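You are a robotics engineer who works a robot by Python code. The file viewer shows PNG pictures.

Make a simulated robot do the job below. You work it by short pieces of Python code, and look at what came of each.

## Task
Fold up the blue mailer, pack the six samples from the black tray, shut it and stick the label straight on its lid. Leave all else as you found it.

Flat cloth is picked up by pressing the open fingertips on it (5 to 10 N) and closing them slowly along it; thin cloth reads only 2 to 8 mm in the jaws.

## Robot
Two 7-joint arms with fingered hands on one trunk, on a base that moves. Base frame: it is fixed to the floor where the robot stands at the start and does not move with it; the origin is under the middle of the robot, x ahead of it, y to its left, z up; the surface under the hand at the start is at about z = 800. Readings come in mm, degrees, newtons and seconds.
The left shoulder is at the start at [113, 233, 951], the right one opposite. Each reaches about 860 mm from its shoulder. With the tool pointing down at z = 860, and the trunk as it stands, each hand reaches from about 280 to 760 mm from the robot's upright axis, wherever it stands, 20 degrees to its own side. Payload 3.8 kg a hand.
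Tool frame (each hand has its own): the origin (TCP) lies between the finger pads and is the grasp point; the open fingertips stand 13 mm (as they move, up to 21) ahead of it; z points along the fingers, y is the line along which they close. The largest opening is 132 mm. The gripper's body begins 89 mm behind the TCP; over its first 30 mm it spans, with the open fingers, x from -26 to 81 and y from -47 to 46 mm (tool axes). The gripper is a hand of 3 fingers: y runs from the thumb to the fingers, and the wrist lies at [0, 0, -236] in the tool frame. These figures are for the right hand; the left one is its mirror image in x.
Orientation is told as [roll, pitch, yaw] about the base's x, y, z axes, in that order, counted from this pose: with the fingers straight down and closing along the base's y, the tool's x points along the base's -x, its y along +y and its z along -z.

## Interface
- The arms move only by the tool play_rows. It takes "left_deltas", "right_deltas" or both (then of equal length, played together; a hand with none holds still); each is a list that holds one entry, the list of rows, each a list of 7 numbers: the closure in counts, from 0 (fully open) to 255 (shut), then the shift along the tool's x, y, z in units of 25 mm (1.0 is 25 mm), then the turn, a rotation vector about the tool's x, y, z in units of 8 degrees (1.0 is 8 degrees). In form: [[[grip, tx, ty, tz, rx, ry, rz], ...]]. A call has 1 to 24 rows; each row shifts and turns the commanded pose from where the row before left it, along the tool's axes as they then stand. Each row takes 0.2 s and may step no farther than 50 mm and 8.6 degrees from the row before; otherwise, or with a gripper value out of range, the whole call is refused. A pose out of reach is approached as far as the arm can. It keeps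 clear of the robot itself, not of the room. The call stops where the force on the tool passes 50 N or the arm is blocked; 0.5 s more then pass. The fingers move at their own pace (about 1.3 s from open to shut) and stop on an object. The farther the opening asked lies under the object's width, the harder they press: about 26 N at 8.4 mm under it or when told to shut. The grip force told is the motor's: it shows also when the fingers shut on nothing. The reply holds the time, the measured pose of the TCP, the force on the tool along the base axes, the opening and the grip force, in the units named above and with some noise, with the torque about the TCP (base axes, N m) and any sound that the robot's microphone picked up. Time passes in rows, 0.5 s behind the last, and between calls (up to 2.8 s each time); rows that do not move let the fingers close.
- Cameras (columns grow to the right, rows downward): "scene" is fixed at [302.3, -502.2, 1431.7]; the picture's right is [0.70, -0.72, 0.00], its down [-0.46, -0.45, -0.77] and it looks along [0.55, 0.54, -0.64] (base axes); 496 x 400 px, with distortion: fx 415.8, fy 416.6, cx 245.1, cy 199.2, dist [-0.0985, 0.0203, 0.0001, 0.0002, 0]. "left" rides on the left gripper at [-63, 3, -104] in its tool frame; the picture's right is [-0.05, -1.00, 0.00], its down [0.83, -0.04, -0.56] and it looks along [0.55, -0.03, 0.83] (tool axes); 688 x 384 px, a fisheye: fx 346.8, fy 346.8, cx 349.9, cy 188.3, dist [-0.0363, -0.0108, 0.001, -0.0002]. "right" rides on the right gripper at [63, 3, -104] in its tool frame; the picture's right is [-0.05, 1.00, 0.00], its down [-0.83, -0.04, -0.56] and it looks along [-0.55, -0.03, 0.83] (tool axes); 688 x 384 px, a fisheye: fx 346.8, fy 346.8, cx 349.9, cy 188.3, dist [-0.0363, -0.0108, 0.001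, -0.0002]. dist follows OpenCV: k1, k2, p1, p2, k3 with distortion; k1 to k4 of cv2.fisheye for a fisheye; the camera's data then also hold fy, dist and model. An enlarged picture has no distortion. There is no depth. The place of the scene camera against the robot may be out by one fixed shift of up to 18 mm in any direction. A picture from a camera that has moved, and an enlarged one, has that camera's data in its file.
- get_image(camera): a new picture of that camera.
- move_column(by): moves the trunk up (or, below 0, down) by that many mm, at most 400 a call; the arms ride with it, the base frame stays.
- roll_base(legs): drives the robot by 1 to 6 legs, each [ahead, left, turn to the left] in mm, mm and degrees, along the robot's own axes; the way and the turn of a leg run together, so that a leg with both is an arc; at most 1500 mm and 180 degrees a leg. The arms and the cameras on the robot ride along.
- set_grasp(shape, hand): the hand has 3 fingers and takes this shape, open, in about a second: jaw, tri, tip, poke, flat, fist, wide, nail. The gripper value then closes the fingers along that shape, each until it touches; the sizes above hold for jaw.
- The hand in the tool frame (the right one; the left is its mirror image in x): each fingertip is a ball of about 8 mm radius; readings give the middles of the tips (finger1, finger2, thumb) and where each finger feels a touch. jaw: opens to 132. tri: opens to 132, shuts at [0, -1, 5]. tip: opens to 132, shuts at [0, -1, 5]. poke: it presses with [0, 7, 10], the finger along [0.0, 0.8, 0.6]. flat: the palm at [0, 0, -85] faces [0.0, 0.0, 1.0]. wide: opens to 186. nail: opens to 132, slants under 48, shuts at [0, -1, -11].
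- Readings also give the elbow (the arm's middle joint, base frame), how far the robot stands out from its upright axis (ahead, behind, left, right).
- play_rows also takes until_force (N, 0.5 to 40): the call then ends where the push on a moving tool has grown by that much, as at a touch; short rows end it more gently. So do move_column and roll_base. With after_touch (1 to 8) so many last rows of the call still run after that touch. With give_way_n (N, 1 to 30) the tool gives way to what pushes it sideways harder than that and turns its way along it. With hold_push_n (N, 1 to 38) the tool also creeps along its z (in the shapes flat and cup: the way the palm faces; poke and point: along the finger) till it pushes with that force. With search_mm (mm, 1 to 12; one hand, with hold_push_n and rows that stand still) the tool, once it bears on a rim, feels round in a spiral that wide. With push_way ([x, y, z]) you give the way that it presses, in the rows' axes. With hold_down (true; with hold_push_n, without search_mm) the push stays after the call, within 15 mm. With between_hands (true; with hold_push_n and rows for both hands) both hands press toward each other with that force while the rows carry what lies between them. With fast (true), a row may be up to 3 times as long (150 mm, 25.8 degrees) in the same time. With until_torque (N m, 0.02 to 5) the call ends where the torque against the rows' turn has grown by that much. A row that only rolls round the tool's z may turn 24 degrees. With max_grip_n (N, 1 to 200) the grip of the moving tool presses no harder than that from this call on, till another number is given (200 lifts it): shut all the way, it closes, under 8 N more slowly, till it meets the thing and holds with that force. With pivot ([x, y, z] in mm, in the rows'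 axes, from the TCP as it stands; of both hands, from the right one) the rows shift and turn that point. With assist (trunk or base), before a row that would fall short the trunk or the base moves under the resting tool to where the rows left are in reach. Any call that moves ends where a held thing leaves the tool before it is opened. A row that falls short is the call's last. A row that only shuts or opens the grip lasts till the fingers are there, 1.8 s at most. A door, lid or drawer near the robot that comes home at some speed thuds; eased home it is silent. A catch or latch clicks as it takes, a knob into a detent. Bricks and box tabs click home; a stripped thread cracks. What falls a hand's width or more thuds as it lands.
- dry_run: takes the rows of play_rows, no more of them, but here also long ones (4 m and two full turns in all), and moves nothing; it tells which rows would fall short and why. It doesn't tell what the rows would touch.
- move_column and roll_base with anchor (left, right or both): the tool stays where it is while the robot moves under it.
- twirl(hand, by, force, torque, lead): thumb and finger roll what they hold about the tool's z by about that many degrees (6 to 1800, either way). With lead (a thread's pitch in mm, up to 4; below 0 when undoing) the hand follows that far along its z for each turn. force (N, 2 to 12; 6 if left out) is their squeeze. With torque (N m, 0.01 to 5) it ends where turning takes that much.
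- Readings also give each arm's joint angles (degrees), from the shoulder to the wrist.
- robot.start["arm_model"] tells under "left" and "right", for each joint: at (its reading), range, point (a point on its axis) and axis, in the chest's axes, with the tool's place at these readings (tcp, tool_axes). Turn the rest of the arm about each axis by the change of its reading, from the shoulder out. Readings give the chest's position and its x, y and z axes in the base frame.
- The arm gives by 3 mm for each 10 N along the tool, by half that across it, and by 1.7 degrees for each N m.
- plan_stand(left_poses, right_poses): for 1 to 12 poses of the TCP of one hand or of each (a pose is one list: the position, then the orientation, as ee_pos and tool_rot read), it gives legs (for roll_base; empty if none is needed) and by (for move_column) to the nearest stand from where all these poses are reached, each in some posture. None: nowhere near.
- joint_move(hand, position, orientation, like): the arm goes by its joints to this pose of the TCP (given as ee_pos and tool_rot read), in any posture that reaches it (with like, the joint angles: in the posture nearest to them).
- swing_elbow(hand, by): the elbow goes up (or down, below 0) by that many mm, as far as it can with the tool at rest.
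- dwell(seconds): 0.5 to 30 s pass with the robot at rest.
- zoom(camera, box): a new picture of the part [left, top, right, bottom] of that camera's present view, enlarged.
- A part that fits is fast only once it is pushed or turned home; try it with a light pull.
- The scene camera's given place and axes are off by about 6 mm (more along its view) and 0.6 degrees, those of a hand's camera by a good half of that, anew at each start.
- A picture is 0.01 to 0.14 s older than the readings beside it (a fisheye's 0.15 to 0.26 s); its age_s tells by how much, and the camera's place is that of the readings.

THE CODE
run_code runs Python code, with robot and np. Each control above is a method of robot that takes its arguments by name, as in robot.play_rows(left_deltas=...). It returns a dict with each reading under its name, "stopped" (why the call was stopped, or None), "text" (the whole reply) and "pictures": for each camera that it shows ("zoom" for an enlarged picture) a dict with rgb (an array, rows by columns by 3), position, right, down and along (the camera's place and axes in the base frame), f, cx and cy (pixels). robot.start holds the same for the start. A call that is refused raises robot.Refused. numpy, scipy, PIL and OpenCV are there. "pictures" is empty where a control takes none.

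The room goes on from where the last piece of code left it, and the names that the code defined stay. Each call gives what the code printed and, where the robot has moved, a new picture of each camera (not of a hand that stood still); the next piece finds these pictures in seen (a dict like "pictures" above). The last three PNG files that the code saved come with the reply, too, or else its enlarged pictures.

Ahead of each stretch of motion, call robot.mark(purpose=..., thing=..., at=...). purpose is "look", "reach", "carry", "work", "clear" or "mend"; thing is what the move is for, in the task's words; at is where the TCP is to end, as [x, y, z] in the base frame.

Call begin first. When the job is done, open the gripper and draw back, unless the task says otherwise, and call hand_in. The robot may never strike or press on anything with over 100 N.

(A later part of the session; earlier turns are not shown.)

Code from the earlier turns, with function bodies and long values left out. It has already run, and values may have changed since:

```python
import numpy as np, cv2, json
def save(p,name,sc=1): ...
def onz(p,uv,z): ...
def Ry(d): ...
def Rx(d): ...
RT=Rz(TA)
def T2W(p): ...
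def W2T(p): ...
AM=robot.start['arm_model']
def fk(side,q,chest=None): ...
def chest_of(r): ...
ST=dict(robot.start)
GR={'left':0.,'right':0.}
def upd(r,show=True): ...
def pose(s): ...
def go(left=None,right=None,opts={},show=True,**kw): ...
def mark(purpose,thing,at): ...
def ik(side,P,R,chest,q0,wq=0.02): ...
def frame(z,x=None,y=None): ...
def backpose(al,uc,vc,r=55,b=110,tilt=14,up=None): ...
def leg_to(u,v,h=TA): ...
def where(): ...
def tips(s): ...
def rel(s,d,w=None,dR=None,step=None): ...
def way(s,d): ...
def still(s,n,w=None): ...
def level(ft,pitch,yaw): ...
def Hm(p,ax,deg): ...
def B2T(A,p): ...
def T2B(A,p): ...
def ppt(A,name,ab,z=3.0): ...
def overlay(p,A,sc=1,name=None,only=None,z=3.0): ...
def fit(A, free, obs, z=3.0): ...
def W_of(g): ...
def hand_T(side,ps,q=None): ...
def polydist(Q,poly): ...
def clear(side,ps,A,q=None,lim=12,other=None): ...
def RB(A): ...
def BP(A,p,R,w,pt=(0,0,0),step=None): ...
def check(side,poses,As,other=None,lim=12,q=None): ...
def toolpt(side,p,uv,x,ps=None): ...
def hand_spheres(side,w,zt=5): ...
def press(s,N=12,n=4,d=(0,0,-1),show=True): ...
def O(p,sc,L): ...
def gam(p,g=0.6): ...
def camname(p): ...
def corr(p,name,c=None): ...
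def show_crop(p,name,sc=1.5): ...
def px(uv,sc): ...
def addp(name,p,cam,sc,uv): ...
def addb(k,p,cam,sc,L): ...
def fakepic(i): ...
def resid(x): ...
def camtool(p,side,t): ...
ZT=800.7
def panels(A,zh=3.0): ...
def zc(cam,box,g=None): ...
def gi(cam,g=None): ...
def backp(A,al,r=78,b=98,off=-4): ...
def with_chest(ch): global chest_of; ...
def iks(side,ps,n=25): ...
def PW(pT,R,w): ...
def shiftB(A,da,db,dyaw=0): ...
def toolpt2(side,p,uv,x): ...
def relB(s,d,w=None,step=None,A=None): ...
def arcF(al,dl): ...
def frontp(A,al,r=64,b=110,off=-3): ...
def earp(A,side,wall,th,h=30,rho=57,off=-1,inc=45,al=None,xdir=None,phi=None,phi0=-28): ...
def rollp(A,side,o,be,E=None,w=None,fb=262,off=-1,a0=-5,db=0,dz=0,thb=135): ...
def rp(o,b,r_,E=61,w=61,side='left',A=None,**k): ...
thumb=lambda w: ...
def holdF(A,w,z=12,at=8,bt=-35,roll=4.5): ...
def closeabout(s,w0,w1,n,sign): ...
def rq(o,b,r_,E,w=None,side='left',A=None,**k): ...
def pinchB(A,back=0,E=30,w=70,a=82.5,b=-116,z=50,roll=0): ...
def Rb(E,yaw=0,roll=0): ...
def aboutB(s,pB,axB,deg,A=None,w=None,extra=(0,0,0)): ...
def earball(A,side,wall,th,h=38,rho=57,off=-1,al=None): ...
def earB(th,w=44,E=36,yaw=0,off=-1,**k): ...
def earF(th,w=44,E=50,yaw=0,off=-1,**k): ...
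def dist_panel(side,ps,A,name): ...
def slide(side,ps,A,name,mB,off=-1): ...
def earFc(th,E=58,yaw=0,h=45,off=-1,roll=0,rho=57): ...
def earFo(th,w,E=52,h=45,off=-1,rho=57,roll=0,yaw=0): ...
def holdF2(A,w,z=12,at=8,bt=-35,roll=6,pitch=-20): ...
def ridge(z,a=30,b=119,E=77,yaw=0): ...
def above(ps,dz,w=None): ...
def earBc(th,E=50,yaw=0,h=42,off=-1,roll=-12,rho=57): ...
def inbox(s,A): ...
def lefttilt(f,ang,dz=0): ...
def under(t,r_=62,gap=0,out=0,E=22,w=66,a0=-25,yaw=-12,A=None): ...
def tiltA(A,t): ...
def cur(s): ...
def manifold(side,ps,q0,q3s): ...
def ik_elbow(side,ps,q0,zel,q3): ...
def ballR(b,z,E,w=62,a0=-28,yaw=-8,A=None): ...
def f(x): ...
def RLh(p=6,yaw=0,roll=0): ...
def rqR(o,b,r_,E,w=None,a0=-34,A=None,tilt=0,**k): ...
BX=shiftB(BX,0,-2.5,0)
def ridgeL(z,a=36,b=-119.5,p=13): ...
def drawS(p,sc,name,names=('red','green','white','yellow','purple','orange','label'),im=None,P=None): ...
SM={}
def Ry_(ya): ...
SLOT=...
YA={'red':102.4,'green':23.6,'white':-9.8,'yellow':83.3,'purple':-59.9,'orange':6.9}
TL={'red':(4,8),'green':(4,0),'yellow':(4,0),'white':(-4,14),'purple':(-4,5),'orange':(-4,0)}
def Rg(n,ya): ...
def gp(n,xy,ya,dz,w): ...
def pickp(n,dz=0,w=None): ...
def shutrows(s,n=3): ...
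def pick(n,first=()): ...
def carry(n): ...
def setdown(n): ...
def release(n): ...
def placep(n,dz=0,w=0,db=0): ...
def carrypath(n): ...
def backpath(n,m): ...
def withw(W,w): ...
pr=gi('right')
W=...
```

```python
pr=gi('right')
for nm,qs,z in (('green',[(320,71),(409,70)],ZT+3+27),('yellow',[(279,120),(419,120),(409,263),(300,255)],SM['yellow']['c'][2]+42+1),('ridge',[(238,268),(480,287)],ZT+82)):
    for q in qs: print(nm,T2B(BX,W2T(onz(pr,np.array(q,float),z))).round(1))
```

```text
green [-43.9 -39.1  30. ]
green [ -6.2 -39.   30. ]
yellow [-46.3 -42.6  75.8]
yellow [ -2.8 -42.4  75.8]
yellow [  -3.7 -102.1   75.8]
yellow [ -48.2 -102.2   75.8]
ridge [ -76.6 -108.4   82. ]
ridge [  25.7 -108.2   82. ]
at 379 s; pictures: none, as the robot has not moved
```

```python
SLOT['yellow']=(-29,-67.5)
mark('carry','yellow sample',placep('yellow',-4)[0])
go(right=[placep('yellow',5)],step=16,show=False)
r=go(right=[placep('yellow',-8)],step=4,ease=False,opts=dict(until_force=2.5))
dzz=pose('right')[0][2]-placep('yellow')[0][2]; print('   TCP z rel. to pick',round(dzz,1))
if dzz<0:
    SM['yellow']['W']=43
    release('yellow')
    W=backpath('yellow','purple')
    mark('reach','purple sample',pickp('purple')[0])
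    r=go(right=W,step=40)
```

```text
t 381.5 stopped: stopped in row 3 (right hand): the force on the tool changed by as much as was asked; the commanded pose now lies on the row's line, as far along as the tool got
  > right_touch: [[11.9, 22.5, 5.9], [-11.2, 22.3, 5.6], [-0.3, -23.1, 2.6]]
  > right joints allow a turn about the tool's z of: [120.0, -220.0]
  > stopped in row 3 (right hand): the force on the tool changed by as much as was asked; the commanded pose now lies on the row's line, as far along as the tool got
  L T [ 376.   403.5 1015.5] rpyT [-18.1   3.7 102.8] F_T [ 0.3 -0.1  0.8] w 44.6 gf 0.0 q [124, 79, -53, 127, 103, -103, -87]
  R T [519.3 156.5 826.6] rpyT [ -8.7   0.2 -90. ] F_T [ 1.1  0.3 -0.4] w 42.4 gf 10.3 q [121, 42, -84, 70, 106, -90, 54]
   TCP z rel. to pick -1.3
   opened to 48.9 
t 387.4 stopped: None
  > right joints allow a turn about the tool's z of: [260.0, -80.0]
  L T [ 376.   403.5 1015.7] rpyT [-18.1   3.7 102.8] F_T [ 0.7  0.  -0.5] w 44.6 gf 0.0 q [124, 79, -53, 127, 103, -103, -87]
  R T [ 564.9 -175.1  857.9] rpyT [-11.7  -3.9  30.2] F_T [0.2 0.3 0.1] w 49.5 gf 0.0 q [113, 80, -81, 83, 89, -83, -91]
at 387 s; pictures: scene, right
```

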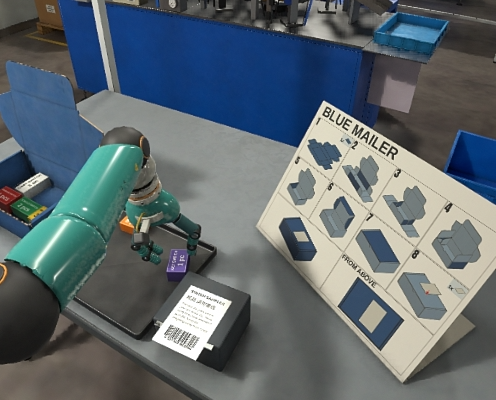

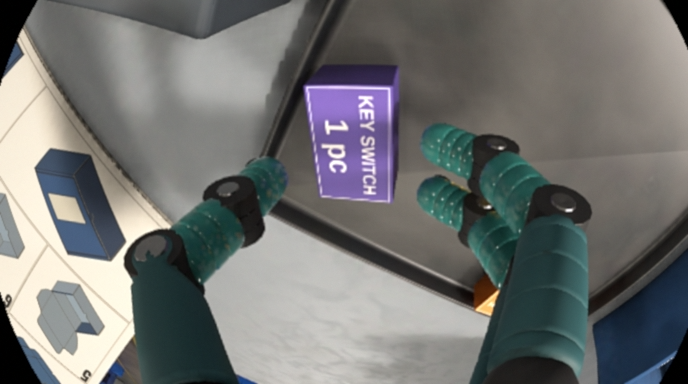

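```python
pr=gi('right')
P=np.array([W2T(onz(pr,np.array(q,float),SM['purple']['c'][2]+1)) for q in [(304,85),(396,86),(392,203),(319,199)]]); print(P.round(1).tolist(),P.mean(0).round(1),SM['purple']['c'].round(1))
d=P[1]-P[0]+P[2]-P[3]; print(np.degrees(np.arctan2(d[1],d[0])),np.linalg.norm(d)/2)
z=zc('scene',[0,150,110,240]); save(z,'z.png',1.5)
```

```text
[[551.0, -203.2, 834.2], [533.6, -172.5, 834.2], [582.8, -146.4, 834.2], [600.8, -175.8, 834.2]] [ 567.1 -174.5  834.2] [ 567.1 -173.1  833.2]
120.53313148430314 34.82066819392352
at 387 s; pictures: z.png
```

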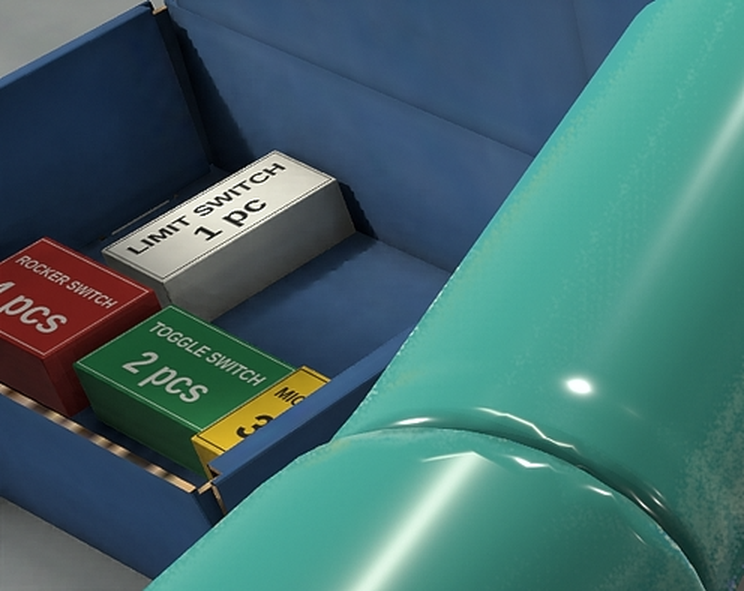

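```python
SM['purple']['c'][:2]=[567.1,-174.0]; SLOT['purple']=(33,-59.5)
pick('purple')
if abs(ST['right_gripper_width']-32.5)<4:
    W=carrypath('purple'); mark('carry','purple sample',placep('purple')[0])
    go(right=W,step=42,astep=8,show=False)
    r=go(right=[placep('purple',-8)],step=4,ease=False,opts=dict(until_force=2.5))
    dzz=pose('right')[0][2]-placep('purple')[0][2]; print('   TCP z rel. to pick',round(dzz,1))
```

```text
t 389.5 stopped: None
  > left_mean force: [0.16, 0.06, 0.22]
  > right_mean force: [0.07, -0.34, 0.19]
  > right_touch: [[11.4, 19.3, 6.1], [-11.0, 19.3, 6.1], [-0.8, -18.2, 3.3]]
  > right joints allow a turn about the tool's z of: [260.0, -80.0]
  L T [ 376.   403.5 1015.6] rpyT [-18.1   3.7 102.8] F_T [-0.4 -0.2  0.6] w 44.6 gf 0.1 q [124, 79, -53, 127, 103, -103, -87]
  R T [ 567.  -174.4  828.3] rpyT [-12.2  -3.9  30.2] F_T [-0.6  1.1  0.4] w 33.3 gf 10.1 q [110, 79, -81, 83, 87, -79, -89]
   expected w 34.2 tips y [ 25.2  25.  -23.4]
t 394.0 stopped: stopped in row 4 (right hand): the force on the tool changed by as much as was asked; the commanded pose now lies on the row's line, as far along as the tool got
  > right_touch: [[12.0, 18.1, 6.3], [-11.6, 18.4, 6.5], [0.2, -18.2, 3.0]]
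  > right joints allow a turn about the tool's z of: [210.0, -130.0]
  > stopped in row 4 (right hand): the force on the tool changed by as much as was asked; the commanded pose now lies on the row's line, as far along as the tool got
  L T [ 375.9  403.5 1015.6] rpyT [-18.1   3.7 102.8] F_T [ 0.1 -0.6  0.2] w 44.6 gf 0.1 q [124, 79, -53, 128, 103, -103, -87]
  R T [581.5 164.9 826.7] rpyT [-11.8  -4.2  -0.3] F_T [-0.5 -0.1  1.7] w 33.0 gf 10.4 q [122, 31, -84, 58, 88, -93, -36]
   TCP z rel. to pick -0.9
at 394 s; pictures: scene, right
```

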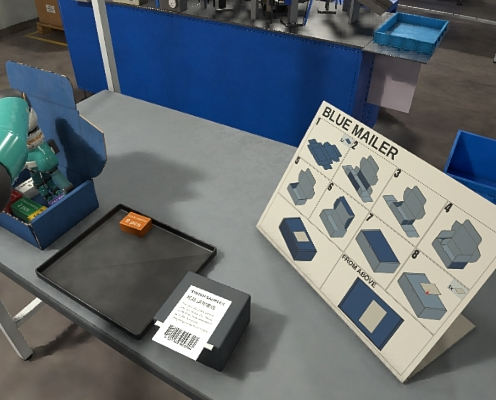

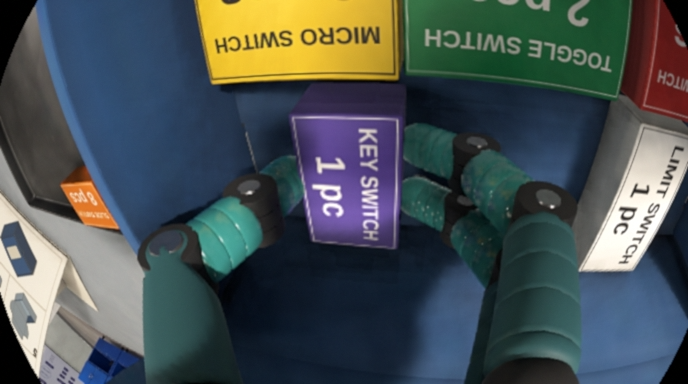

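```python
pr=gi('right')
for nm,qs,z in (('purple',[(291,115),(405,118),(399,248),(313,241)],SM['purple']['c'][2]-1),('white',[(642,124),(581,271),(633,270)],SM['white']['c'][2]-3.5),('green',[(406,74),(616,99)],SM['green']['c'][2]-4)):
    for q in qs: print(nm,T2B(BX,W2T(onz(pr,np.array(q,float),z))).round(1))
C,r_,n=hand_spheres('right',43)
for c,rr,nn in zip(C,r_,n):
    if nn.startswith('th'): print(nn,c.round(1),rr)
```

```text
purple [  5.4 -71.5  31.5]
purple [  5.8 -37.1  31.5]
purple [ 60.1 -38.6  31.5]
purple [ 60.8 -72.9  31.5]
white [ 0.3 43.1 29.3]
white [72.3 44.  29.3]
white [72.6 76.9 29.3]
green [ -5.9 -37.   26.9]
green [-5.5 30.6 26.9]
th [  0. -34. -92.] 12.0
th [  0.  -36.6 -81.5] 11.875
th [  0.  -39.3 -71.1] 11.75
th [  0.  -41.9 -60.6] 11.625
th [  0.  -44.6 -50.2] 11.5
th [  0.  -40.8 -43.9] 11.125
th [  0.  -37.  -37.6] 10.75
th [  0.  -33.2 -31.3] 10.375
th [  0.  -29.4 -25. ] 10.0
th [  0.  -29.4 -17.5] 8.5
thtip [  0.  -29.5 -10. ] 8.333333333333334
thtip [  0.  -29.5  -2.5] 8.166666666666666
thtip [  0.  -29.5   5. ] 8.0
at 394 s; pictures: none, as the robot has not moved
```

```python
YA['orange']=186.9; TL['orange']=(0,-4); SLOT['orange']=(33,3)
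def gB(n,a,b,ya,dz,w): return gp(n,B2T(BX,[a,b,0])[:2],ya,dz,w)
w=SM['purple']['W']+6; w2=SM['orange']['W']+16
Wb=[placep('purple',35,w,db=4),placep('purple',80,w,db=8),gB('orange',22,-105,108,108,w2),gB('orange',18,-165,140,104,w2),gB('orange',40,-228,172,78,w2),gB('orange',62,-246,186.9,48,w2),pickp('orange',28)]
Wc=[pickp('orange',42,38),gB('orange',45,-228,174,88,38),gB('orange',15,-160,140,114,38),gB('orange',22,-70,105,114,38),gB('orange',33,3,90,80,38),placep('orange',38,38),placep('orange',5,38)]
q=check('right',Wb+[pickp('orange')]+Wc,BX,lim=25)
```

```text
0 [ 33. -54.  62.]  [125, 31, -83, 56, 90, -96, -37] ['iR/thtip 25']
1 [ 33. -50. 107.]  [129, 30, -82, 53, 91, -100, -39] []
2 [  22. -105.  131.]  [125, 48, -74, 70, 97, -95, -57] []
3 [  18. -165.  127.]  [121, 57, -71, 74, 98, -95, -94] []
4 [  40. -228.  101.]  [117, 59, -71, 66, 97, -95, -138] []
5 [  62. -246.   71.]  [115, 55, -72, 56, 96, -94, -160] []
6 [  64. -247.   51.]  [113, 55, -72, 56, 96, -92, -160] []
7 [  64. -247.   23.]  [111, 54, -72, 56, 95, -89, -160] ['table/f+tip 9']
8 [  64. -247.   65.]  [114, 55, -72, 55, 96, -93, -160] []
9 [  45. -228.  111.]  [118, 58, -71, 63, 98, -96, -141] []
10 [  15. -160.  137.]  [122, 56, -72, 74, 99, -96, -93] []
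11 [ 22. -70. 137.]  [127, 43, -75, 66, 97, -96, -53] []
12 [ 33.   3. 103.]  [127, 29, -77, 53, 95, -93, -38] []
13 [33.  3. 61.]  [124, 29, -78, 55, 93, -89, -37] []
14 [33.  3. 28.]  [121, 28, -79, 56, 92, -86, -36] ['base/f+tip 11', 'table/f+tip 14']
at 394 s; pictures: none, as the robot has not moved
```

```python
SM['purple']['W']=33.3
release('purple')
mark('reach','orange sample',pickp('orange')[0])
r=go(right=Wb,step=40)
pr=gi('right'); save(pr,'r.png',1.5)
```

```text
opened to 39.9 
t 399.1 stopped: None
  > right joints allow a turn about the tool's z of: [330.0, -10.0]
  L T [ 376.1  403.5 1015.7] rpyT [-18.1   3.7 102.8] F_T [0.4 0.2 0.1] w 44.6 gf 0.0 q [124, 79, -53, 127, 104, -103, -87]
  R T [613.3 -25.6 852.1] rpyT [ 0.1 -4.2 97.2] F_T [-0.6  0.   0.4] w 53.6 gf 0.0 q [114, 55, -72, 55, 96, -92, -161]
at 399 s; pictures: scene, right, r.png
```

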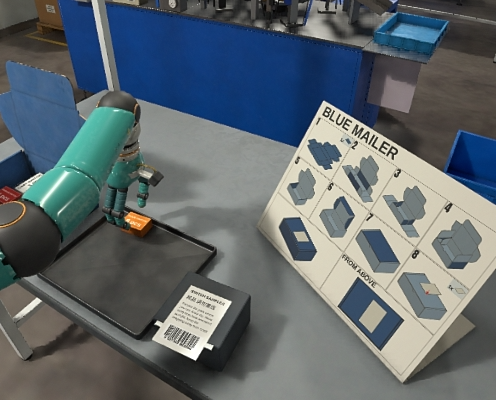

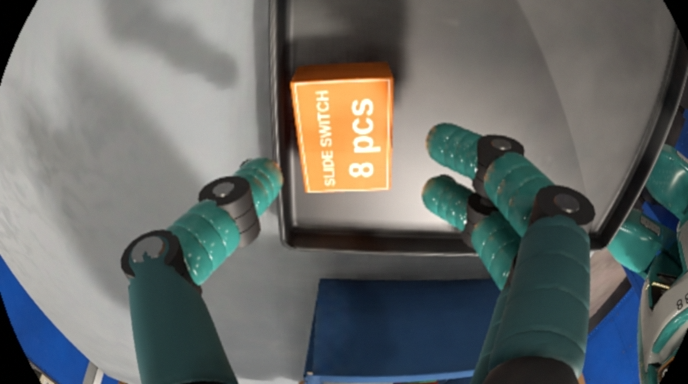

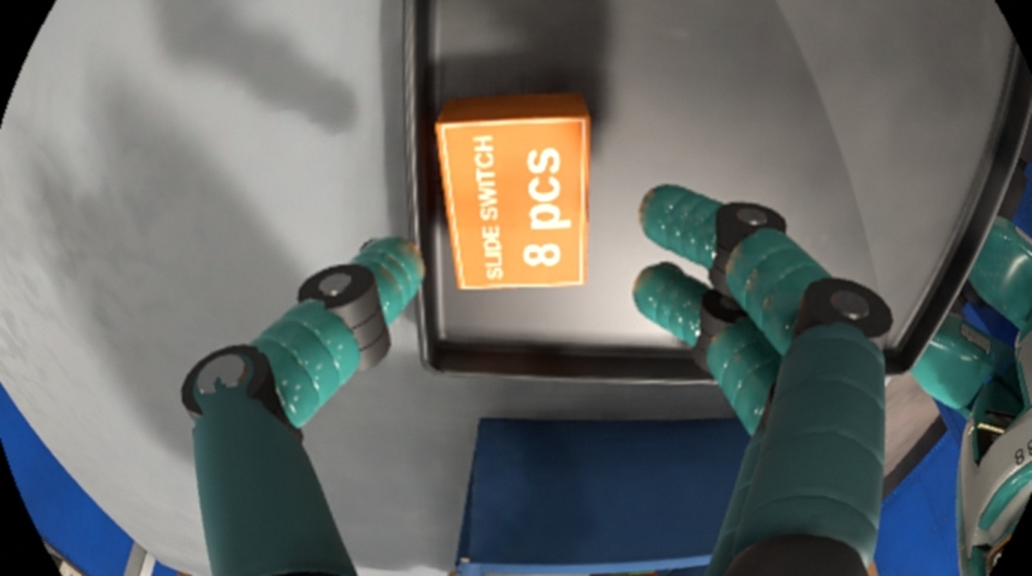

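```python
P=np.array([W2T(onz(pr,np.array(q,float),SM['orange']['c'][2]+0)) for q in [(291,82),(393,77),(389,190),(305,193)]]); print(P.round(1).tolist(),P.mean(0).round(1),SM['orange']['c'].round(1))
d=P[1]-P[0]+P[2]-P[3]; print(np.degrees(np.arctan2(d[1],d[0])),np.linalg.norm(d)/2)
for z in (815,820):
    print([W2T(onz(pr,np.array(q,float),z)).round(1).tolist() for q in [(278,130),(271,130),(283,200)]])
```

```text
[[634.5, -50.8, 828.9], [596.8, -54.9, 828.9], [591.9, -1.9, 828.9], [629.7, 2.1, 828.9]] [613.2 -26.4 828.9] [611.7 -25.1 828.9]
-173.92944309506075 37.98973226536424
[[643.1, -22.2, 815.0], [646.4, -22.2, 815.0], [642.9, 18.8, 815.0]]
[[642.1, -25.0, 820.0], [645.2, -24.9, 820.0], [641.9, 14.5, 820.0]]
at 399 s; pictures: none, as the robot has not moved
```

```python
z1=zc('right',[230,60,400,270],0.6); save(z1,'z1.png',1.5)
z2=zc('scene',[110,190,230,270],0.6); save(z2,'z2.png',2)
print(z1['rgb'].shape,z2['rgb'].shape); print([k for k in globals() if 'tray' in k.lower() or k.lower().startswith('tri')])
```

```text
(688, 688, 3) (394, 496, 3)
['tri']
at 399 s; pictures: z1.png, z2.png
```

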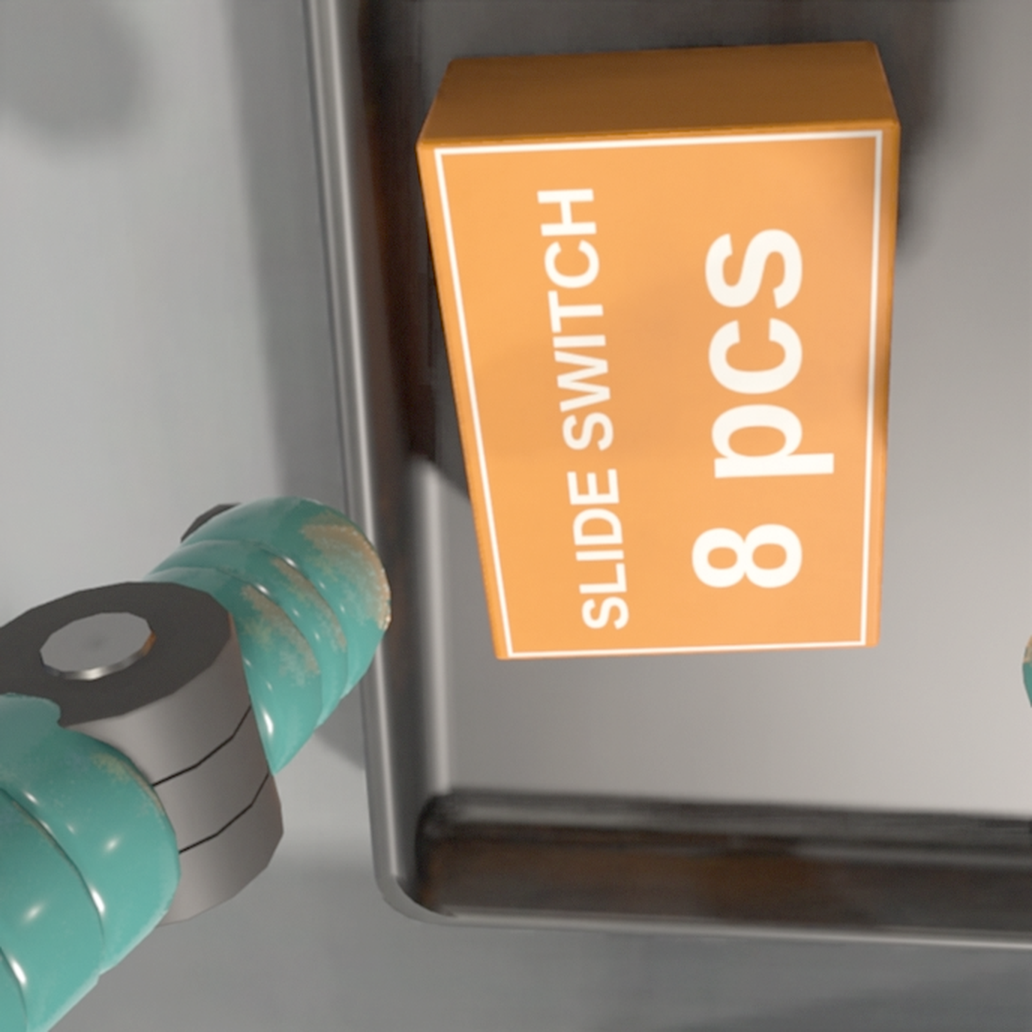

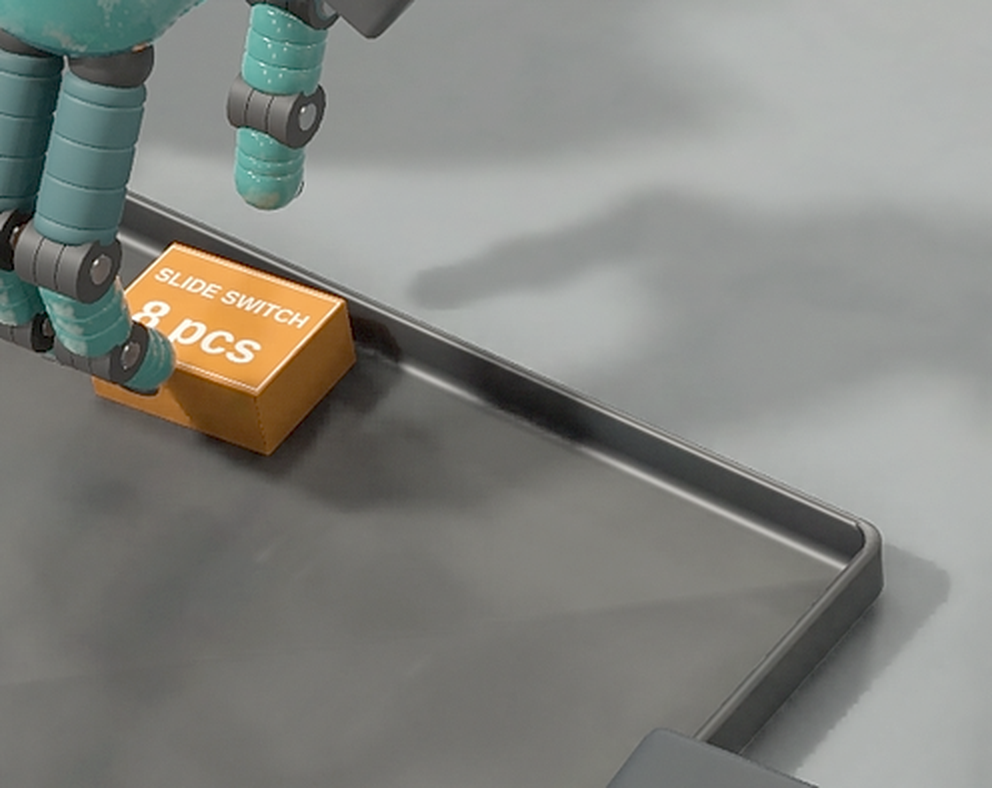

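```python
for z in (812,816,820,824):
    a=[W2T(onz(z1,np.array(q)/1.5,z)).round(1).tolist() for q in [(345,330),(362,330),(330,330)]]
    b=[W2T(onz(z2,np.array(q)/2,z)).round(1).tolist() for q in [(260,255),(400,318),(850,520)]]
    print(z,a,b)
print('floor line',[W2T(onz(z1,np.array(q)/1.5,804)).round(1).tolist() for q in [(420,470),(430,780)]],[W2T(onz(z2,np.array(q)/2,806)).round(1).tolist() for q in [(420,372),(840,565)]])
print('orange',[W2T(onz(z2,np.array(q)/2,828.9)).round(1).tolist() for q in [(175,243),(345,297),(259,397)]],W2T(onz(z2,np.array((268,455))/2,805)).round(1))
```

```text
812 [[645.2, -24.9, 812.0], [643.5, -25.0, 812.0], [646.6, -24.8, 812.0]] [[652.8, -3.7, 812.0], [652.5, -52.5, 812.0], [651.8, -196.5, 812.0]]
816 [[644.3, -26.9, 816.0], [642.7, -27.0, 816.0], [645.7, -26.9, 816.0]] [[649.6, -7.3, 816.0], [649.3, -55.8, 816.0], [648.6, -198.8, 816.0]]
820 [[643.5, -29.0, 820.0], [641.9, -29.1, 820.0], [644.8, -28.9, 820.0]] [[646.4, -10.9, 820.0], [646.1, -59.1, 820.0], [645.4, -201.1, 820.0]]
824 [[642.6, -31.1, 824.0], [641.1, -31.2, 824.0], [643.9, -31.0, 824.0]] [[643.2, -14.5, 824.0], [642.9, -62.4, 824.0], [642.2, -203.5, 824.0]]
floor line [[639.9, -4.1, 804.0], [640.9, 42.7, 804.0]] [[643.6, -65.8, 806.0], [642.4, -199.5, 806.0]]
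orange [[631.4, 3.5, 828.9], [638.0, -49.0, 828.9], [597.9, -55.4, 828.9]] [600.1 -51.7 805. ]
at 399 s; pictures: none, as the robot has not moved
```

```python
c0=np.array([613.5,-26.2]); ey=np.array([np.cos(np.radians(186.9)),np.sin(np.radians(186.9))])
f=lambda s,dz,w=48:gp('orange',c0+s*ey,186.9,dz,w)
mark('reach','orange sample',f(16,0)[0])
r=go(right=[f(2,19),f(2.5,12.5),f(10,11),f(17,7),f(21,3.5),f(16.5,1)],step=7,opts=dict(until_force=4))
SM['orange']['c'][:2]=c0+16*ey
```

```text
t 401.3 stopped: None
  > right joints allow a turn about the tool's z of: [330.0, -10.0]
  L T [ 376.1  403.6 1015.5] rpyT [-18.1   3.7 102.8] F_T [0.4 0.2 0.9] w 44.6 gf 0.2 q [124, 79, -53, 127, 104, -103, -87]
  R T [595.4 -29.2 824.7] rpyT [-0.2 -3.8 96.7] F_T [ 0.8  0.2 -0.3] w 47.5 gf 0.1 q [110, 58, -72, 64, 95, -89, -156]
at 401 s; pictures: scene, right
```

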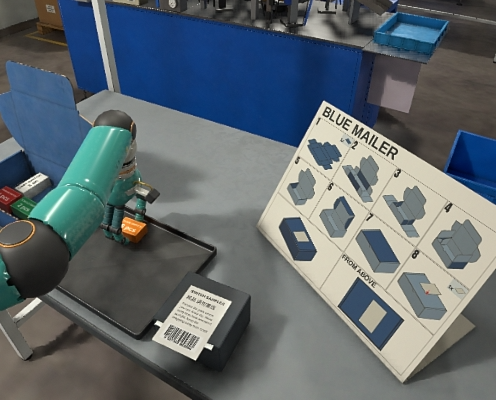

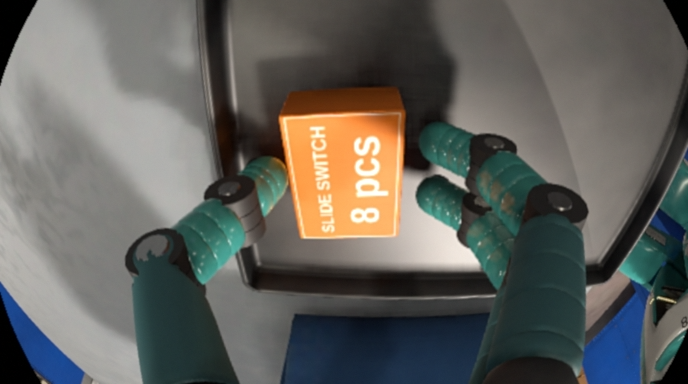

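```python
r=upd(robot.play_rows(right_deltas=[shutrows('right',2)],max_grip_n=10)); GR['right']=255
print(np.array(ST['right_fingertips'])[:,1].round(1))
if abs(ST['right_gripper_width']-37)<4:
    Wc=[pickp('orange',42,0),gB('orange',35,-228,174,88,0),gB('orange',15,-160,140,114,0),gB('orange',22,-70,105,114,0),gB('orange',33,3,90,80,0),placep('orange',38,0)]
    mark('carry','orange sample',placep('orange')[0])
    go(right=Wc,step=42,astep=8)
```

```text
t 402.7 stopped: None
  > left_mean force: [-0.09, 0.03, -0.17]
  > right_mean force: [0.17, 0.17, -0.13]
  > right_touch: [[12.4, 20.3, 4.4], [-11.3, 19.2, 5.1], [0.1, -20.4, 3.7]]
  > right joints allow a turn about the tool's z of: [330.0, -10.0]
  L T [ 376.1  403.5 1015.6] rpyT [-18.1   3.7 102.8] F_T [-0.  -0.5 -0.3] w 44.6 gf 0.0 q [124, 79, -53, 127, 104, -103, -87]
  R T [595.3 -29.3 824.7] rpyT [-0.2 -3.7 96.5] F_T [-0.2  0.  -0.6] w 35.4 gf 9.8 q [110, 58, -72, 64, 95, -89, -156]
[ 25.   26.3 -26.9]
t 406.5 stopped: None
  > right_touch: [[11.4, 19.9, 5.1], [-12.5, 19.3, 5.9], [-0.5, -19.8, 3.6]]
  > right joints allow a turn about the tool's z of: [210.0, -130.0]
  L T [ 375.9  403.5 1015.7] rpyT [-18.1   3.7 102.8] F_T [-0.1  0.  -0.5] w 44.6 gf 0.1 q [124, 79, -53, 127, 103, -103, -87]
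  R T [580.6 226.6 859.9] rpyT [-0.  -4.   0.5] F_T [ 0.4  0.  -0.6] w 35.4 gf 10.0 q [124, 29, -78, 54, 93, -90, -38]
at 406 s; pictures: scene, right
```

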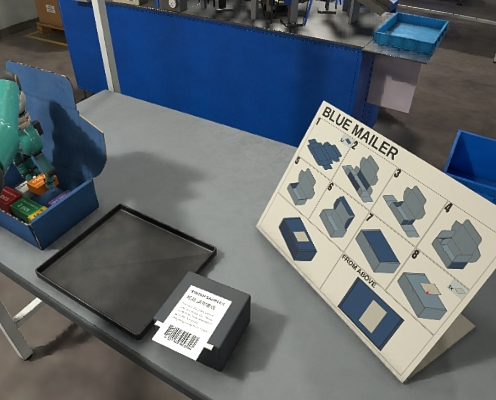

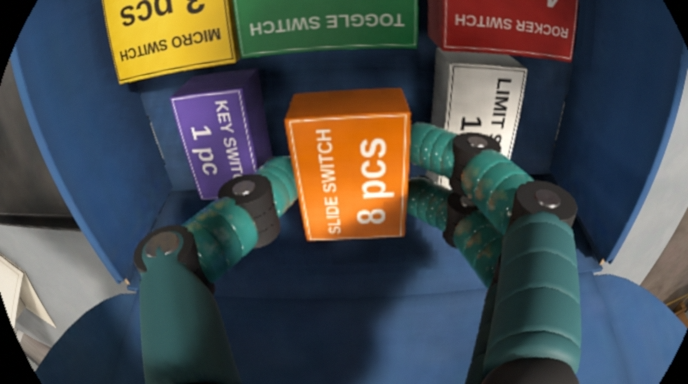

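```python
pr=gi('right')
for nm,qs,z in (('purple',[(172,98),(238,91),(199,199)],SM['purple']['c'][2]-3),('white',[(449,64),(527,70)],SM['white']['c'][2]-3.5),('orange',[(285,117),(410,111),(405,236),(305,241)],SM['orange']['c'][2]+36.5)):
    for q in qs: print(nm,T2B(BX,W2T(onz(pr,np.array(q,float),z))).round(1))
print(T2B(BX,W2T(pose('right')[0])))
```

```text
purple [  5.6 -71.2  29.5]
purple [  7.  -39.2  29.5]
purple [ 62.4 -75.   29.5]
white [ 0.4 45.8 29.3]
white [ 1.1 81.3 29.3]
orange [  4.2 -12.7  64.7]
orange [ 4.3 24.8 64.7]
orange [56.9 25.3 64.7]
orange [ 57.6 -13.7  64.7]
[33.14489326  4.61246198 59.2       ]
at 406 s; pictures: none, as the robot has not moved
```

```python
SLOT['orange']=(34,1.5)
mark('carry','orange sample',placep('orange',-3)[0])
go(right=[placep('orange',20)],step=10,show=False)
r=go(right=[placep('orange',-7)],step=5,ease=False,opts=dict(until_force=2.5))
dzz=pose('right')[0][2]-placep('orange')[0][2]; print('   TCP z rel. to pick',round(dzz,1))
```

```text
t 408.8 stopped: stopped in row 5 (right hand): the force on the tool changed by as much as was asked; the commanded pose now lies on the row's line, as far along as the tool got
  > right_touch: [[12.0, 20.1, 5.3], [-12.2, 19.9, 5.1], [0.2, -20.4, 4.1]]
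  > right joints allow a turn about the tool's z of: [210.0, -130.0]
  > stopped in row 5 (right hand): the force on the tool changed by as much as was asked; the commanded pose now lies on the row's line, as far along as the tool got
  L T [ 376.   403.6 1015.5] rpyT [-18.1   3.7 102.8] F_T [0.4 1.1 0.8] w 44.6 gf 0.2 q [124, 79, -53, 127, 103, -103, -87]
  R T [581.4 224.1 827.9] rpyT [-0.1 -3.9 -0.1] F_T [-0.1  0.1  0.2] w 35.5 gf 9.9 q [121, 28, -78, 55, 91, -87, -37]
   TCP z rel. to pick 4.5
at 409 s; pictures: scene, right
```

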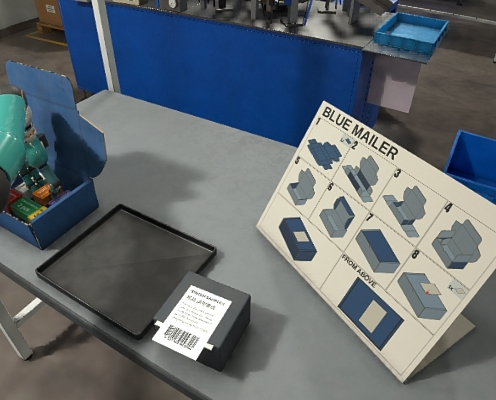

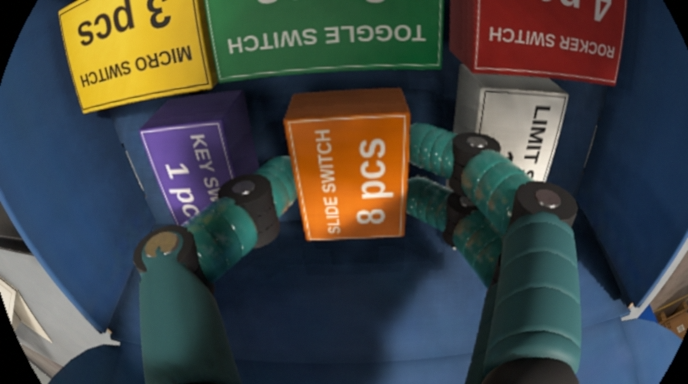

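```python
r=go(right=[placep('orange',-5)],step=2.5,ease=False,opts=dict(until_force=3))
dzz=pose('right')[0][2]-placep('orange')[0][2]; print('   TCP z rel. to pick',round(dzz,1))
```

```text
t 409.9 stopped: stopped in row 3 (right hand): the force on the tool changed by as much as was asked; the commanded pose now lies on the row's line, as far along as the tool got
  > right_touch: [[12.1, 19.6, 4.9], [-12.2, 19.1, 4.9], [-0.4, -20.8, 4.0]]
  > right joints allow a turn about the tool's z of: [210.0, -130.0]
  > stopped in row 3 (right hand): the force on the tool changed by as much as was asked; the commanded pose now lies on the row's line, as far along as the tool got
  L T [ 375.9  403.5 1015.6] rpyT [-18.1   3.7 102.8] F_T [ 0.4 -0.2 -0.2] w 44.6 gf 0.1 q [124, 79, -53, 127, 103, -103, -87]
  R T [581.7 223.  827.4] rpyT [-0.1 -3.9 -0.1] F_T [ 0.2  0.3 -0.2] w 35.6 gf 9.9 q [120, 29, -78, 55, 90, -87, -37]
   TCP z rel. to pick 4.0
at 410 s; pictures: scene
```

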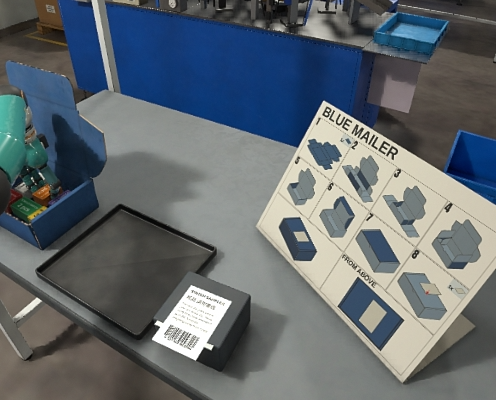

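```python
def St(A,phi,tau=0,th=0,thR=None):
    return dict(A,lid=180-A['B']-phi,tuck=tau,wL=th,wR=th if thR is None else thR)
def flappose(side,A,lag,w,b=0,r=57,back=0,flip=False):
    "pinch of the tuck flap; lag>0: hand is less far round than the flap"
    M=panels(A)['tuck'][0]; p=(M@[315+r,b,1.5,1])[:3]
    R=frame(-M[:3,0],y=M[:3,2]*(-1 if flip else 1))
    R=Ry(lag)@R
    return BP(A,p,R,w,pt=(0,0,4+back))
def wingpose(side,A,w,gam=57,lam=0,xy=(116,46),back=0):
    s=1 if side=='left' else -1
    M=panels(A)['w'+('L' if s>0 else 'R')][0]; p=(M@[156.5+xy[0],s*(114+xy[1]),1.5,1])[:3]
    d=M[:3,0]*np.sin(np.radians(gam))+s*M[:3,1]*np.cos(np.radians(gam))
    R=frame(-d,y=M[:3,2])@Rx(lam)
    return BP(A,p,R,w,pt=(0,0,4+back))
A0=St(BX,96)
print(A0)
for side,flip in (('right',False),('right',True),('left',False),('left',True)):
    print('----',side,flip)
    As=[St(BX,96,0),St(BX,96,0),St(BX,98,30),St(BX,100,60),St(BX,102,90),St(BX,104,115)]
    lags=[-25,-25,-10,5,18,28]
    W=[flappose(side,A,l,24 if i==0 else 2,back=35 if i==0 else 0,flip=flip) for i,(A,l) in enumerate(zip(As,lags))]
    check(side,W,As,lim=10)
for side in ('left','right'):
    print('---- wing',side)
    As=[St(BX,96,48,0),St(BX,96,48,0),St(BX,94,48,30),St(BX,90,48,60),St(BX,84,48,97),St(BX,65,48,97),St(BX,50,48,97),St(BX,38,48,96)]
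    W=[wingpose(side,A,24 if i==0 else 2,back=45 if i==0 else 0) for i,A in enumerate(As)]
    check(side,W,As,lim=16)
```

```text
{'u': 547.5, 'v': 222.0, 'yaw': 0.0, 'B': 84, 'F': 85, 'eFL': 90, 'eBL': 90, 'oL': 90, 'iL': 180, 'eBR': 90, 'eFR': 90, 'oR': 90, 'iR': 180, 'lid': 0, 'tuck': 0, 'wL': 0, 'wR': 0}
---- right False
0 [100.  -0. 329.] IK 11/5 [150, 16, -79, 11, 92, -94, -153] []
1 [112.  -0. 296.] IK 9/4 [147, 16, -82, 11, 94, -92, -153] ['tuck/thtip -6', 'tuck/th 3']
2 [ 89.   0. 292.]  [145, 34, -83, 54, 88, -86, -127] ['tuck/thtip -5', 'tuck/th 5']
3 [ 71.   0. 275.]  [144, 43, -85, 81, 74, -80, -108] ['tuck/f-tip -5', 'tuck/f+ 6']
4 [ 63.   0. 248.]  [140, 46, -88, 98, 53, -79, -90] ['tuck/f-tip -5', 'tuck/f+ 4']
5 [ 67.  -0. 224.]  [136, 45, -93, 105, 33, -82, -77] ['tuck/f+tip -6', 'tuck/f- 3']
---- right True
0 [100.  -0. 329.] IK 11/5 [148, 16, -58, 11, 71, -97, 27] []
1 [112.  -0. 296.] IK 9/4 [146, 15, -65, 11, 77, -94, 27] ['tuck/f+tip -6', 'tuck/f+ 3']
2 [ 89.   0. 292.]  [138, 32, -65, 54, 72, -94, 51] ['tuck/f+tip -5', 'tuck/f- 5']
3 [ 71.   0. 275.]  [133, 40, -66, 81, 62, -91, 67] ['tuck/thtip -5', 'tuck/th 6']
4 [ 63.   0. 248.]  [127, 43, -70, 98, 44, -89, 81] ['tuck/thtip -5', 'tuck/th 4']
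5 [ 67.  -0. 224.]  [122, 43, -76, 105, 25, -89, 91] ['tuck/thtip -6', 'tuck/th 3']
---- left False
0 [100.  -0. 329.] IK 10/5 [148, 16, -55, 11, 68, -97, -154] []
1 [112.  -0. 296.] IK 9/4 [145, 15, -63, 11, 75, -94, -154] ['tuck/thtip -6', 'tuck/th 3']
2 [ 89.   0. 292.]  [137, 32, -62, 55, 70, -95, -130] ['tuck/thtip -5', 'tuck/th 5']
3 [ 71.   0. 275.]  [131, 40, -63, 81, 60, -92, -114] ['tuck/f-tip -5', 'tuck/f+ 6']
4 [ 63.   0. 248.]  [125, 43, -68, 99, 43, -90, -100] ['tuck/f-tip -5', 'tuck/f+ 4']
5 [ 67.  -0. 224.]  [120, 43, -74, 106, 24, -89, -91] ['tuck/f+tip -6', 'tuck/f- 3']
---- left True
0 [100.  -0. 329.] IK 10/5 [149, 16, -69, 11, 82, -96, 26] []
1 [112.  -0. 296.] IK 8/4 [146, 16, -73, 11, 85, -93, 26] ['tuck/f+tip -6', 'tuck/f+ 3']
2 [ 89.   0. 292.]  [141, 34, -73, 55, 80, -90, 52] ['tuck/f+tip -5', 'tuck/f- 5']
3 [ 71.   0. 275.]  [138, 42, -75, 81, 68, -85, 70] ['tuck/thtip -5', 'tuck/th 6']
4 [ 63.   0. 248.]  [133, 46, -78, 99, 48, -84, 85] ['tuck/thtip -5', 'tuck/th 4']
5 [ 67.  -0. 224.]  [128, 45, -84, 106, 29, -86, 96] ['tuck/thtip -6', 'tuck/th 3']
---- wing left
0 [107. 187. 234.] IK 16/7 [131, 42, -68, 11, 115, -103, -169] []
1 [103. 162. 197.] IK 10/5 [129, 39, -73, 11, 121, -102, -169] ['wL/f+tip -5', 'wL/th 5']
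2 [ 74. 156. 199.] IK 23/10 [132, 33, -76, 2, 117, -103, -147] ['wL/thtip -5', 'wL/th 5']
3 [ 48. 139. 197.] IK 54/24 [136, 27, -83, 2, 111, -102, -115] ['wL/thtip -5', 'wL/th 5']
4 [ 29. 110. 192.] IK 67/30 [140, 13, -100, 2, 101, -102, -62] ['tuck/f+ 14', 'wL/thtip -5', 'wL/th 5']
5 [ -5. 110. 166.] IK 104/47 [138, 3, -116, 2, 101, -101, -45] ['tuck/f+ 14', 'wL/thtip -5', 'wL/th 5']
6 [-25. 110. 139.] IK 123/55 [126, -13, -147, 2, 94, -100, -7] ['lid/fore 13', 'tuck/fore -23', 'wL/thtip -5', 'wL/th 5', 'wR/fore 15']
7 [-35. 110. 114.] IK 122/55 [101, -18, -147, 2, 41, -103, 35] ['base/fore -10', 'F/fore -11', 'tuck/f+ 15', 'wL/f-tip -5', 'wL/th 5', 'eFR/fore -7', 'oR/fore -8', 'iR/fore -3', 'table/fore -50']
---- wing right
0 [ 107. -187.  234.] IK 15/7 [131, 42, -66, 11, 114, -104, -168] []
1 [ 103. -162.  197.] IK 10/4 [129, 39, -73, 11, 121, -102, -169] ['wR/thtip -5', 'wR/th 5']
2 [  74. -156.  199.] IK 24/11 [132, 33, -76, 2, 117, -103, -147] ['wR/thtip -5', 'wR/th 5']
3 [  48. -139.  197.] IK 54/24 [137, 27, -82, 2, 109, -102, -114] ['wR/thtip -5', 'wR/th 5']
4 [  29. -110.  192.] IK 67/30 [140, 12, -97, 2, 98, -102, -61] ['tuck/f- 14', 'wR/thtip -5', 'wR/th 5']
5 [  -5. -110.  166.] IK 103/47 [138, 2, -111, 2, 95, -101, -44] ['tuck/f- 14', 'wR/f-tip -5', 'wR/th 5']
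6 [ -25. -110.  139.] IK 122/55 [126, -14, -141, 2, 87, -101, -6] ['tuck/fore -22', 'wR/thtip -5', 'wR/th 5']
7 [ -35. -110.  114.] IK 121/54 [102, -18, -147, 2, 42, -103, 34] ['base/fore -7', 'F/fore -9', 'tuck/f- 15', 'eFL/fore -5', 'oL/fore -6', 'iL/fore -2', 'wR/f-tip -5', 'wR/th 5', 'table/fore -49']
at 410 s; pictures: none, as the robot has not moved
```

```python
c,Ax=chest_of(ST); print(W2T(c).round(),(RT.T@Ax).round(2),ST['trunk travel left (down, up)'],ST['stands out'])
for s in ('left','right'): print((fk(s,ST[s+'_joint angles'],chest_of(ST))[2]@RT).round()[[1,3,5]].tolist())
print(AM['right']['range'])
def check2(side,poses,As,q,dz=0,du=0,lim=12,other=None):
    c,Ax=chest_of(ST); ch=(c+T2W([du,0,dz]),Ax)
    if isinstance(As,dict): As=[As]*len(poses)
    for i,(ps,A) in enumerate(zip(poses,As)):
        q=np.array(q,float); q[3]=max(q[3],40)
        q,e,ea=ik(side,ps[0],ps[1],ch,q)
        pts=fk(side,q,ch)[2]@RT
        print(i,T2B(A,W2T(ps[0])).round(),('IK %.0f/%.0f'%(e,ea) if e>1 or ea>1 else ''),q.round().astype(int).tolist(),'d %.0f'%np.linalg.norm(pts[5]-pts[1]),[x for x in clear(side,ps,A,None,lim,other) if 'tip' not in x])
    return q
for dz,du in ((100,0),(100,30)):
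  for side,flip in (('right',False),('left',False)):
    print('----',side,flip,dz,du)
    As=[St(BX,96,0),St(BX,96,0),St(BX,98,30),St(BX,100,60),St(BX,102,90),St(BX,104,115)]
    lags=[-25,-25,-10,5,18,28]
    W=[flappose(side,A,l,24 if i==0 else 2,back=35 if i==0 else 0,flip=flip) for i,(A,l) in enumerate(zip(As,lags))]
    check2(side,W,As,ST[side+'_joint angles'],dz,du,lim=10)
  for side in ('right',):
    print('---- wing',side)
    As=[St(BX,96,48,0),St(BX,96,48,0),St(BX,94,48,30),St(BX,90,48,60),St(BX,84,48,97),St(BX,65,48,97),St(BX,50,48,97),St(BX,38,48,96)]
    W=[wingpose(side,A,24 if i==0 else 2,back=45 if i==0 else 0) for i,A in enumerate(As)]
    check2(side,W,As,ST[side+'_joint angles'],dz,du,lim=16)
```

```text
[  -8.  219. 1042.] [[ 0.87 -0.    0.49]
 [ 0.    1.    0.  ]
 [-0.49  0.    0.87]] [-344.0, 138.0] [676.0, 280.0, 530.0, 306.0]
[[39.0, 452.0, 1050.0], [247.0, 680.0, 1147.0], [303.0, 401.0, 1239.0]]
[[40.0, -15.0, 1049.0], [363.0, 2.0, 1063.0], [566.0, 222.0, 1062.0]]
[[-66.0, 170.0], [-23.0, 147.0], [-147.0, 147.0], [2.0, 144.0], [-164.0, 164.0], [-115.0, 115.0], [-172.0, 172.0]]
---- right False 100 0
0 [100.  -0. 329.]  [140, 22, -77, 30, 89, -92, -142] d 614 []
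1 [112.  -0. 296.]  [137, 22, -78, 30, 88, -89, -142] d 615 ['tuck/th 3']
2 [ 89.   0. 292.]  [134, 37, -79, 69, 77, -82, -117] d 545 ['tuck/th 5']
3 [ 71.   0. 275.]  [131, 42, -81, 89, 61, -79, -100] d 483 ['tuck/f+ 6']
4 [ 63.   0. 248.]  [126, 43, -86, 102, 39, -81, -84] d 436 ['tuck/f+ 4']
5 [ 67.  -0. 224.]  [121, 41, -92, 105, 19, -85, -74] d 425 ['tuck/f- 3']
---- left False 100 0
0 [100.  -0. 329.]  [138, 23, -72, 31, 84, -93, -142] d 613 []
1 [112.  -0. 296.]  [135, 22, -73, 31, 84, -90, -142] d 614 ['tuck/th 3']
2 [ 89.   0. 292.]  [131, 37, -74, 69, 73, -85, -119] d 544 ['tuck/th 5']
3 [ 71.   0. 275.]  [127, 42, -76, 90, 58, -82, -102] d 481 ['tuck/f+ 6']
4 [ 63.   0. 248.]  [122, 43, -81, 103, 36, -84, -88] d 434 ['tuck/f+ 4']
5 [ 67.  -0. 224.]  [117, 41, -87, 106, 16, -86, -78] d 423 ['tuck/f- 3']
---- wing right
0 [ 107. -187.  234.] IK 8/4 [120, 39, -51, 12, 100, -101, -172] d 623 []
1 [ 103. -162.  197.] IK 4/2 [117, 36, -48, 12, 98, -99, -172] d 623 ['wR/th 5']
2 [  74. -156.  199.]  [99, 57, -43, 72, 93, -81, -114] d 537 ['wR/th 5']
3 [  48. -139.  197.]  [93, 60, -42, 98, 69, -80, -65] d 451 ['wR/th 5']
4 [  29. -110.  192.]  [96, 47, -47, 107, 43, -101, -18] d 417 ['tuck/f- 14', 'wR/th 5']
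5 [  -5. -110.  166.]  [86, 50, -55, 124, 17, -99, -5] d 342 ['tuck/f- 14', 'wR/th 5']
6 [ -25. -110.  139.]  [79, 49, -66, 128, -10, -98, 2] d 326 ['tuck/f- 14', 'wR/th 5']
7 [ -35. -110.  114.]  [75, 48, -76, 124, -32, -96, 9] d 346 ['tuck/f- 15', 'wR/th 5']
---- right False 100 30
0 [100.  -0. 329.]  [138, 30, -76, 49, 89, -93, -131] d 589 []
1 [112.  -0. 296.]  [136, 30, -77, 49, 88, -90, -131] d 588 ['tuck/th 3']
2 [ 89.   0. 292.]  [134, 40, -78, 78, 77, -84, -112] d 520 ['tuck/th 5']
3 [ 71.   0. 275.]  [131, 44, -80, 96, 61, -83, -96] d 458 ['tuck/f+ 6']
4 [ 63.   0. 248.]  [127, 44, -86, 108, 39, -86, -81] d 411 ['tuck/f+ 4']
5 [ 67.  -0. 224.]  [122, 41, -93, 111, 19, -90, -72] d 401 ['tuck/f- 3']
---- left False 100 30
0 [100.  -0. 329.]  [137, 30, -71, 50, 85, -95, -131] d 587 []
1 [112.  -0. 296.]  [134, 30, -72, 50, 84, -92, -131] d 587 ['tuck/th 3']
2 [ 89.   0. 292.]  [130, 40, -72, 78, 73, -87, -113] d 518 ['tuck/th 5']
3 [ 71.   0. 275.]  [127, 44, -75, 97, 58, -86, -98] d 456 ['tuck/f+ 6']
4 [ 63.   0. 248.]  [122, 44, -81, 109, 37, -88, -84] d 409 ['tuck/f+ 4']
5 [ 67.  -0. 224.]  [118, 42, -88, 112, 17, -91, -76] d 398 ['tuck/f- 3']
---- wing right
0 [ 107. -187.  234.]  [116, 46, -55, 28, 108, -101, -164] d 615 []
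1 [ 103. -162.  197.]  [111, 47, -54, 38, 109, -96, -159] d 605 ['wR/th 5']
2 [  74. -156.  199.]  [101, 65, -52, 82, 100, -75, -109] d 507 ['wR/th 5']
3 [  48. -139.  197.]  [98, 67, -51, 106, 74, -74, -58] d 420 ['wR/th 5']
4 [  29. -110.  192.]  [101, 53, -56, 114, 49, -99, -8] d 389 ['tuck/f- 14', 'wR/th 5']
5 [  -5. -110.  166.]  [93, 53, -65, 130, 20, -102, 5] d 314 ['tuck/f- 14', 'wR/th 5']
6 [ -25. -110.  139.]  [87, 51, -78, 133, -8, -105, 11] d 302 ['tuck/f- 14', 'wR/th 5']
7 [ -35. -110.  114.]  [83, 48, -88, 128, -29, -106, 16] d 325 ['tuck/f- 15', 'wR/th 5']
at 410 s; pictures: none, as the robot has not moved
```

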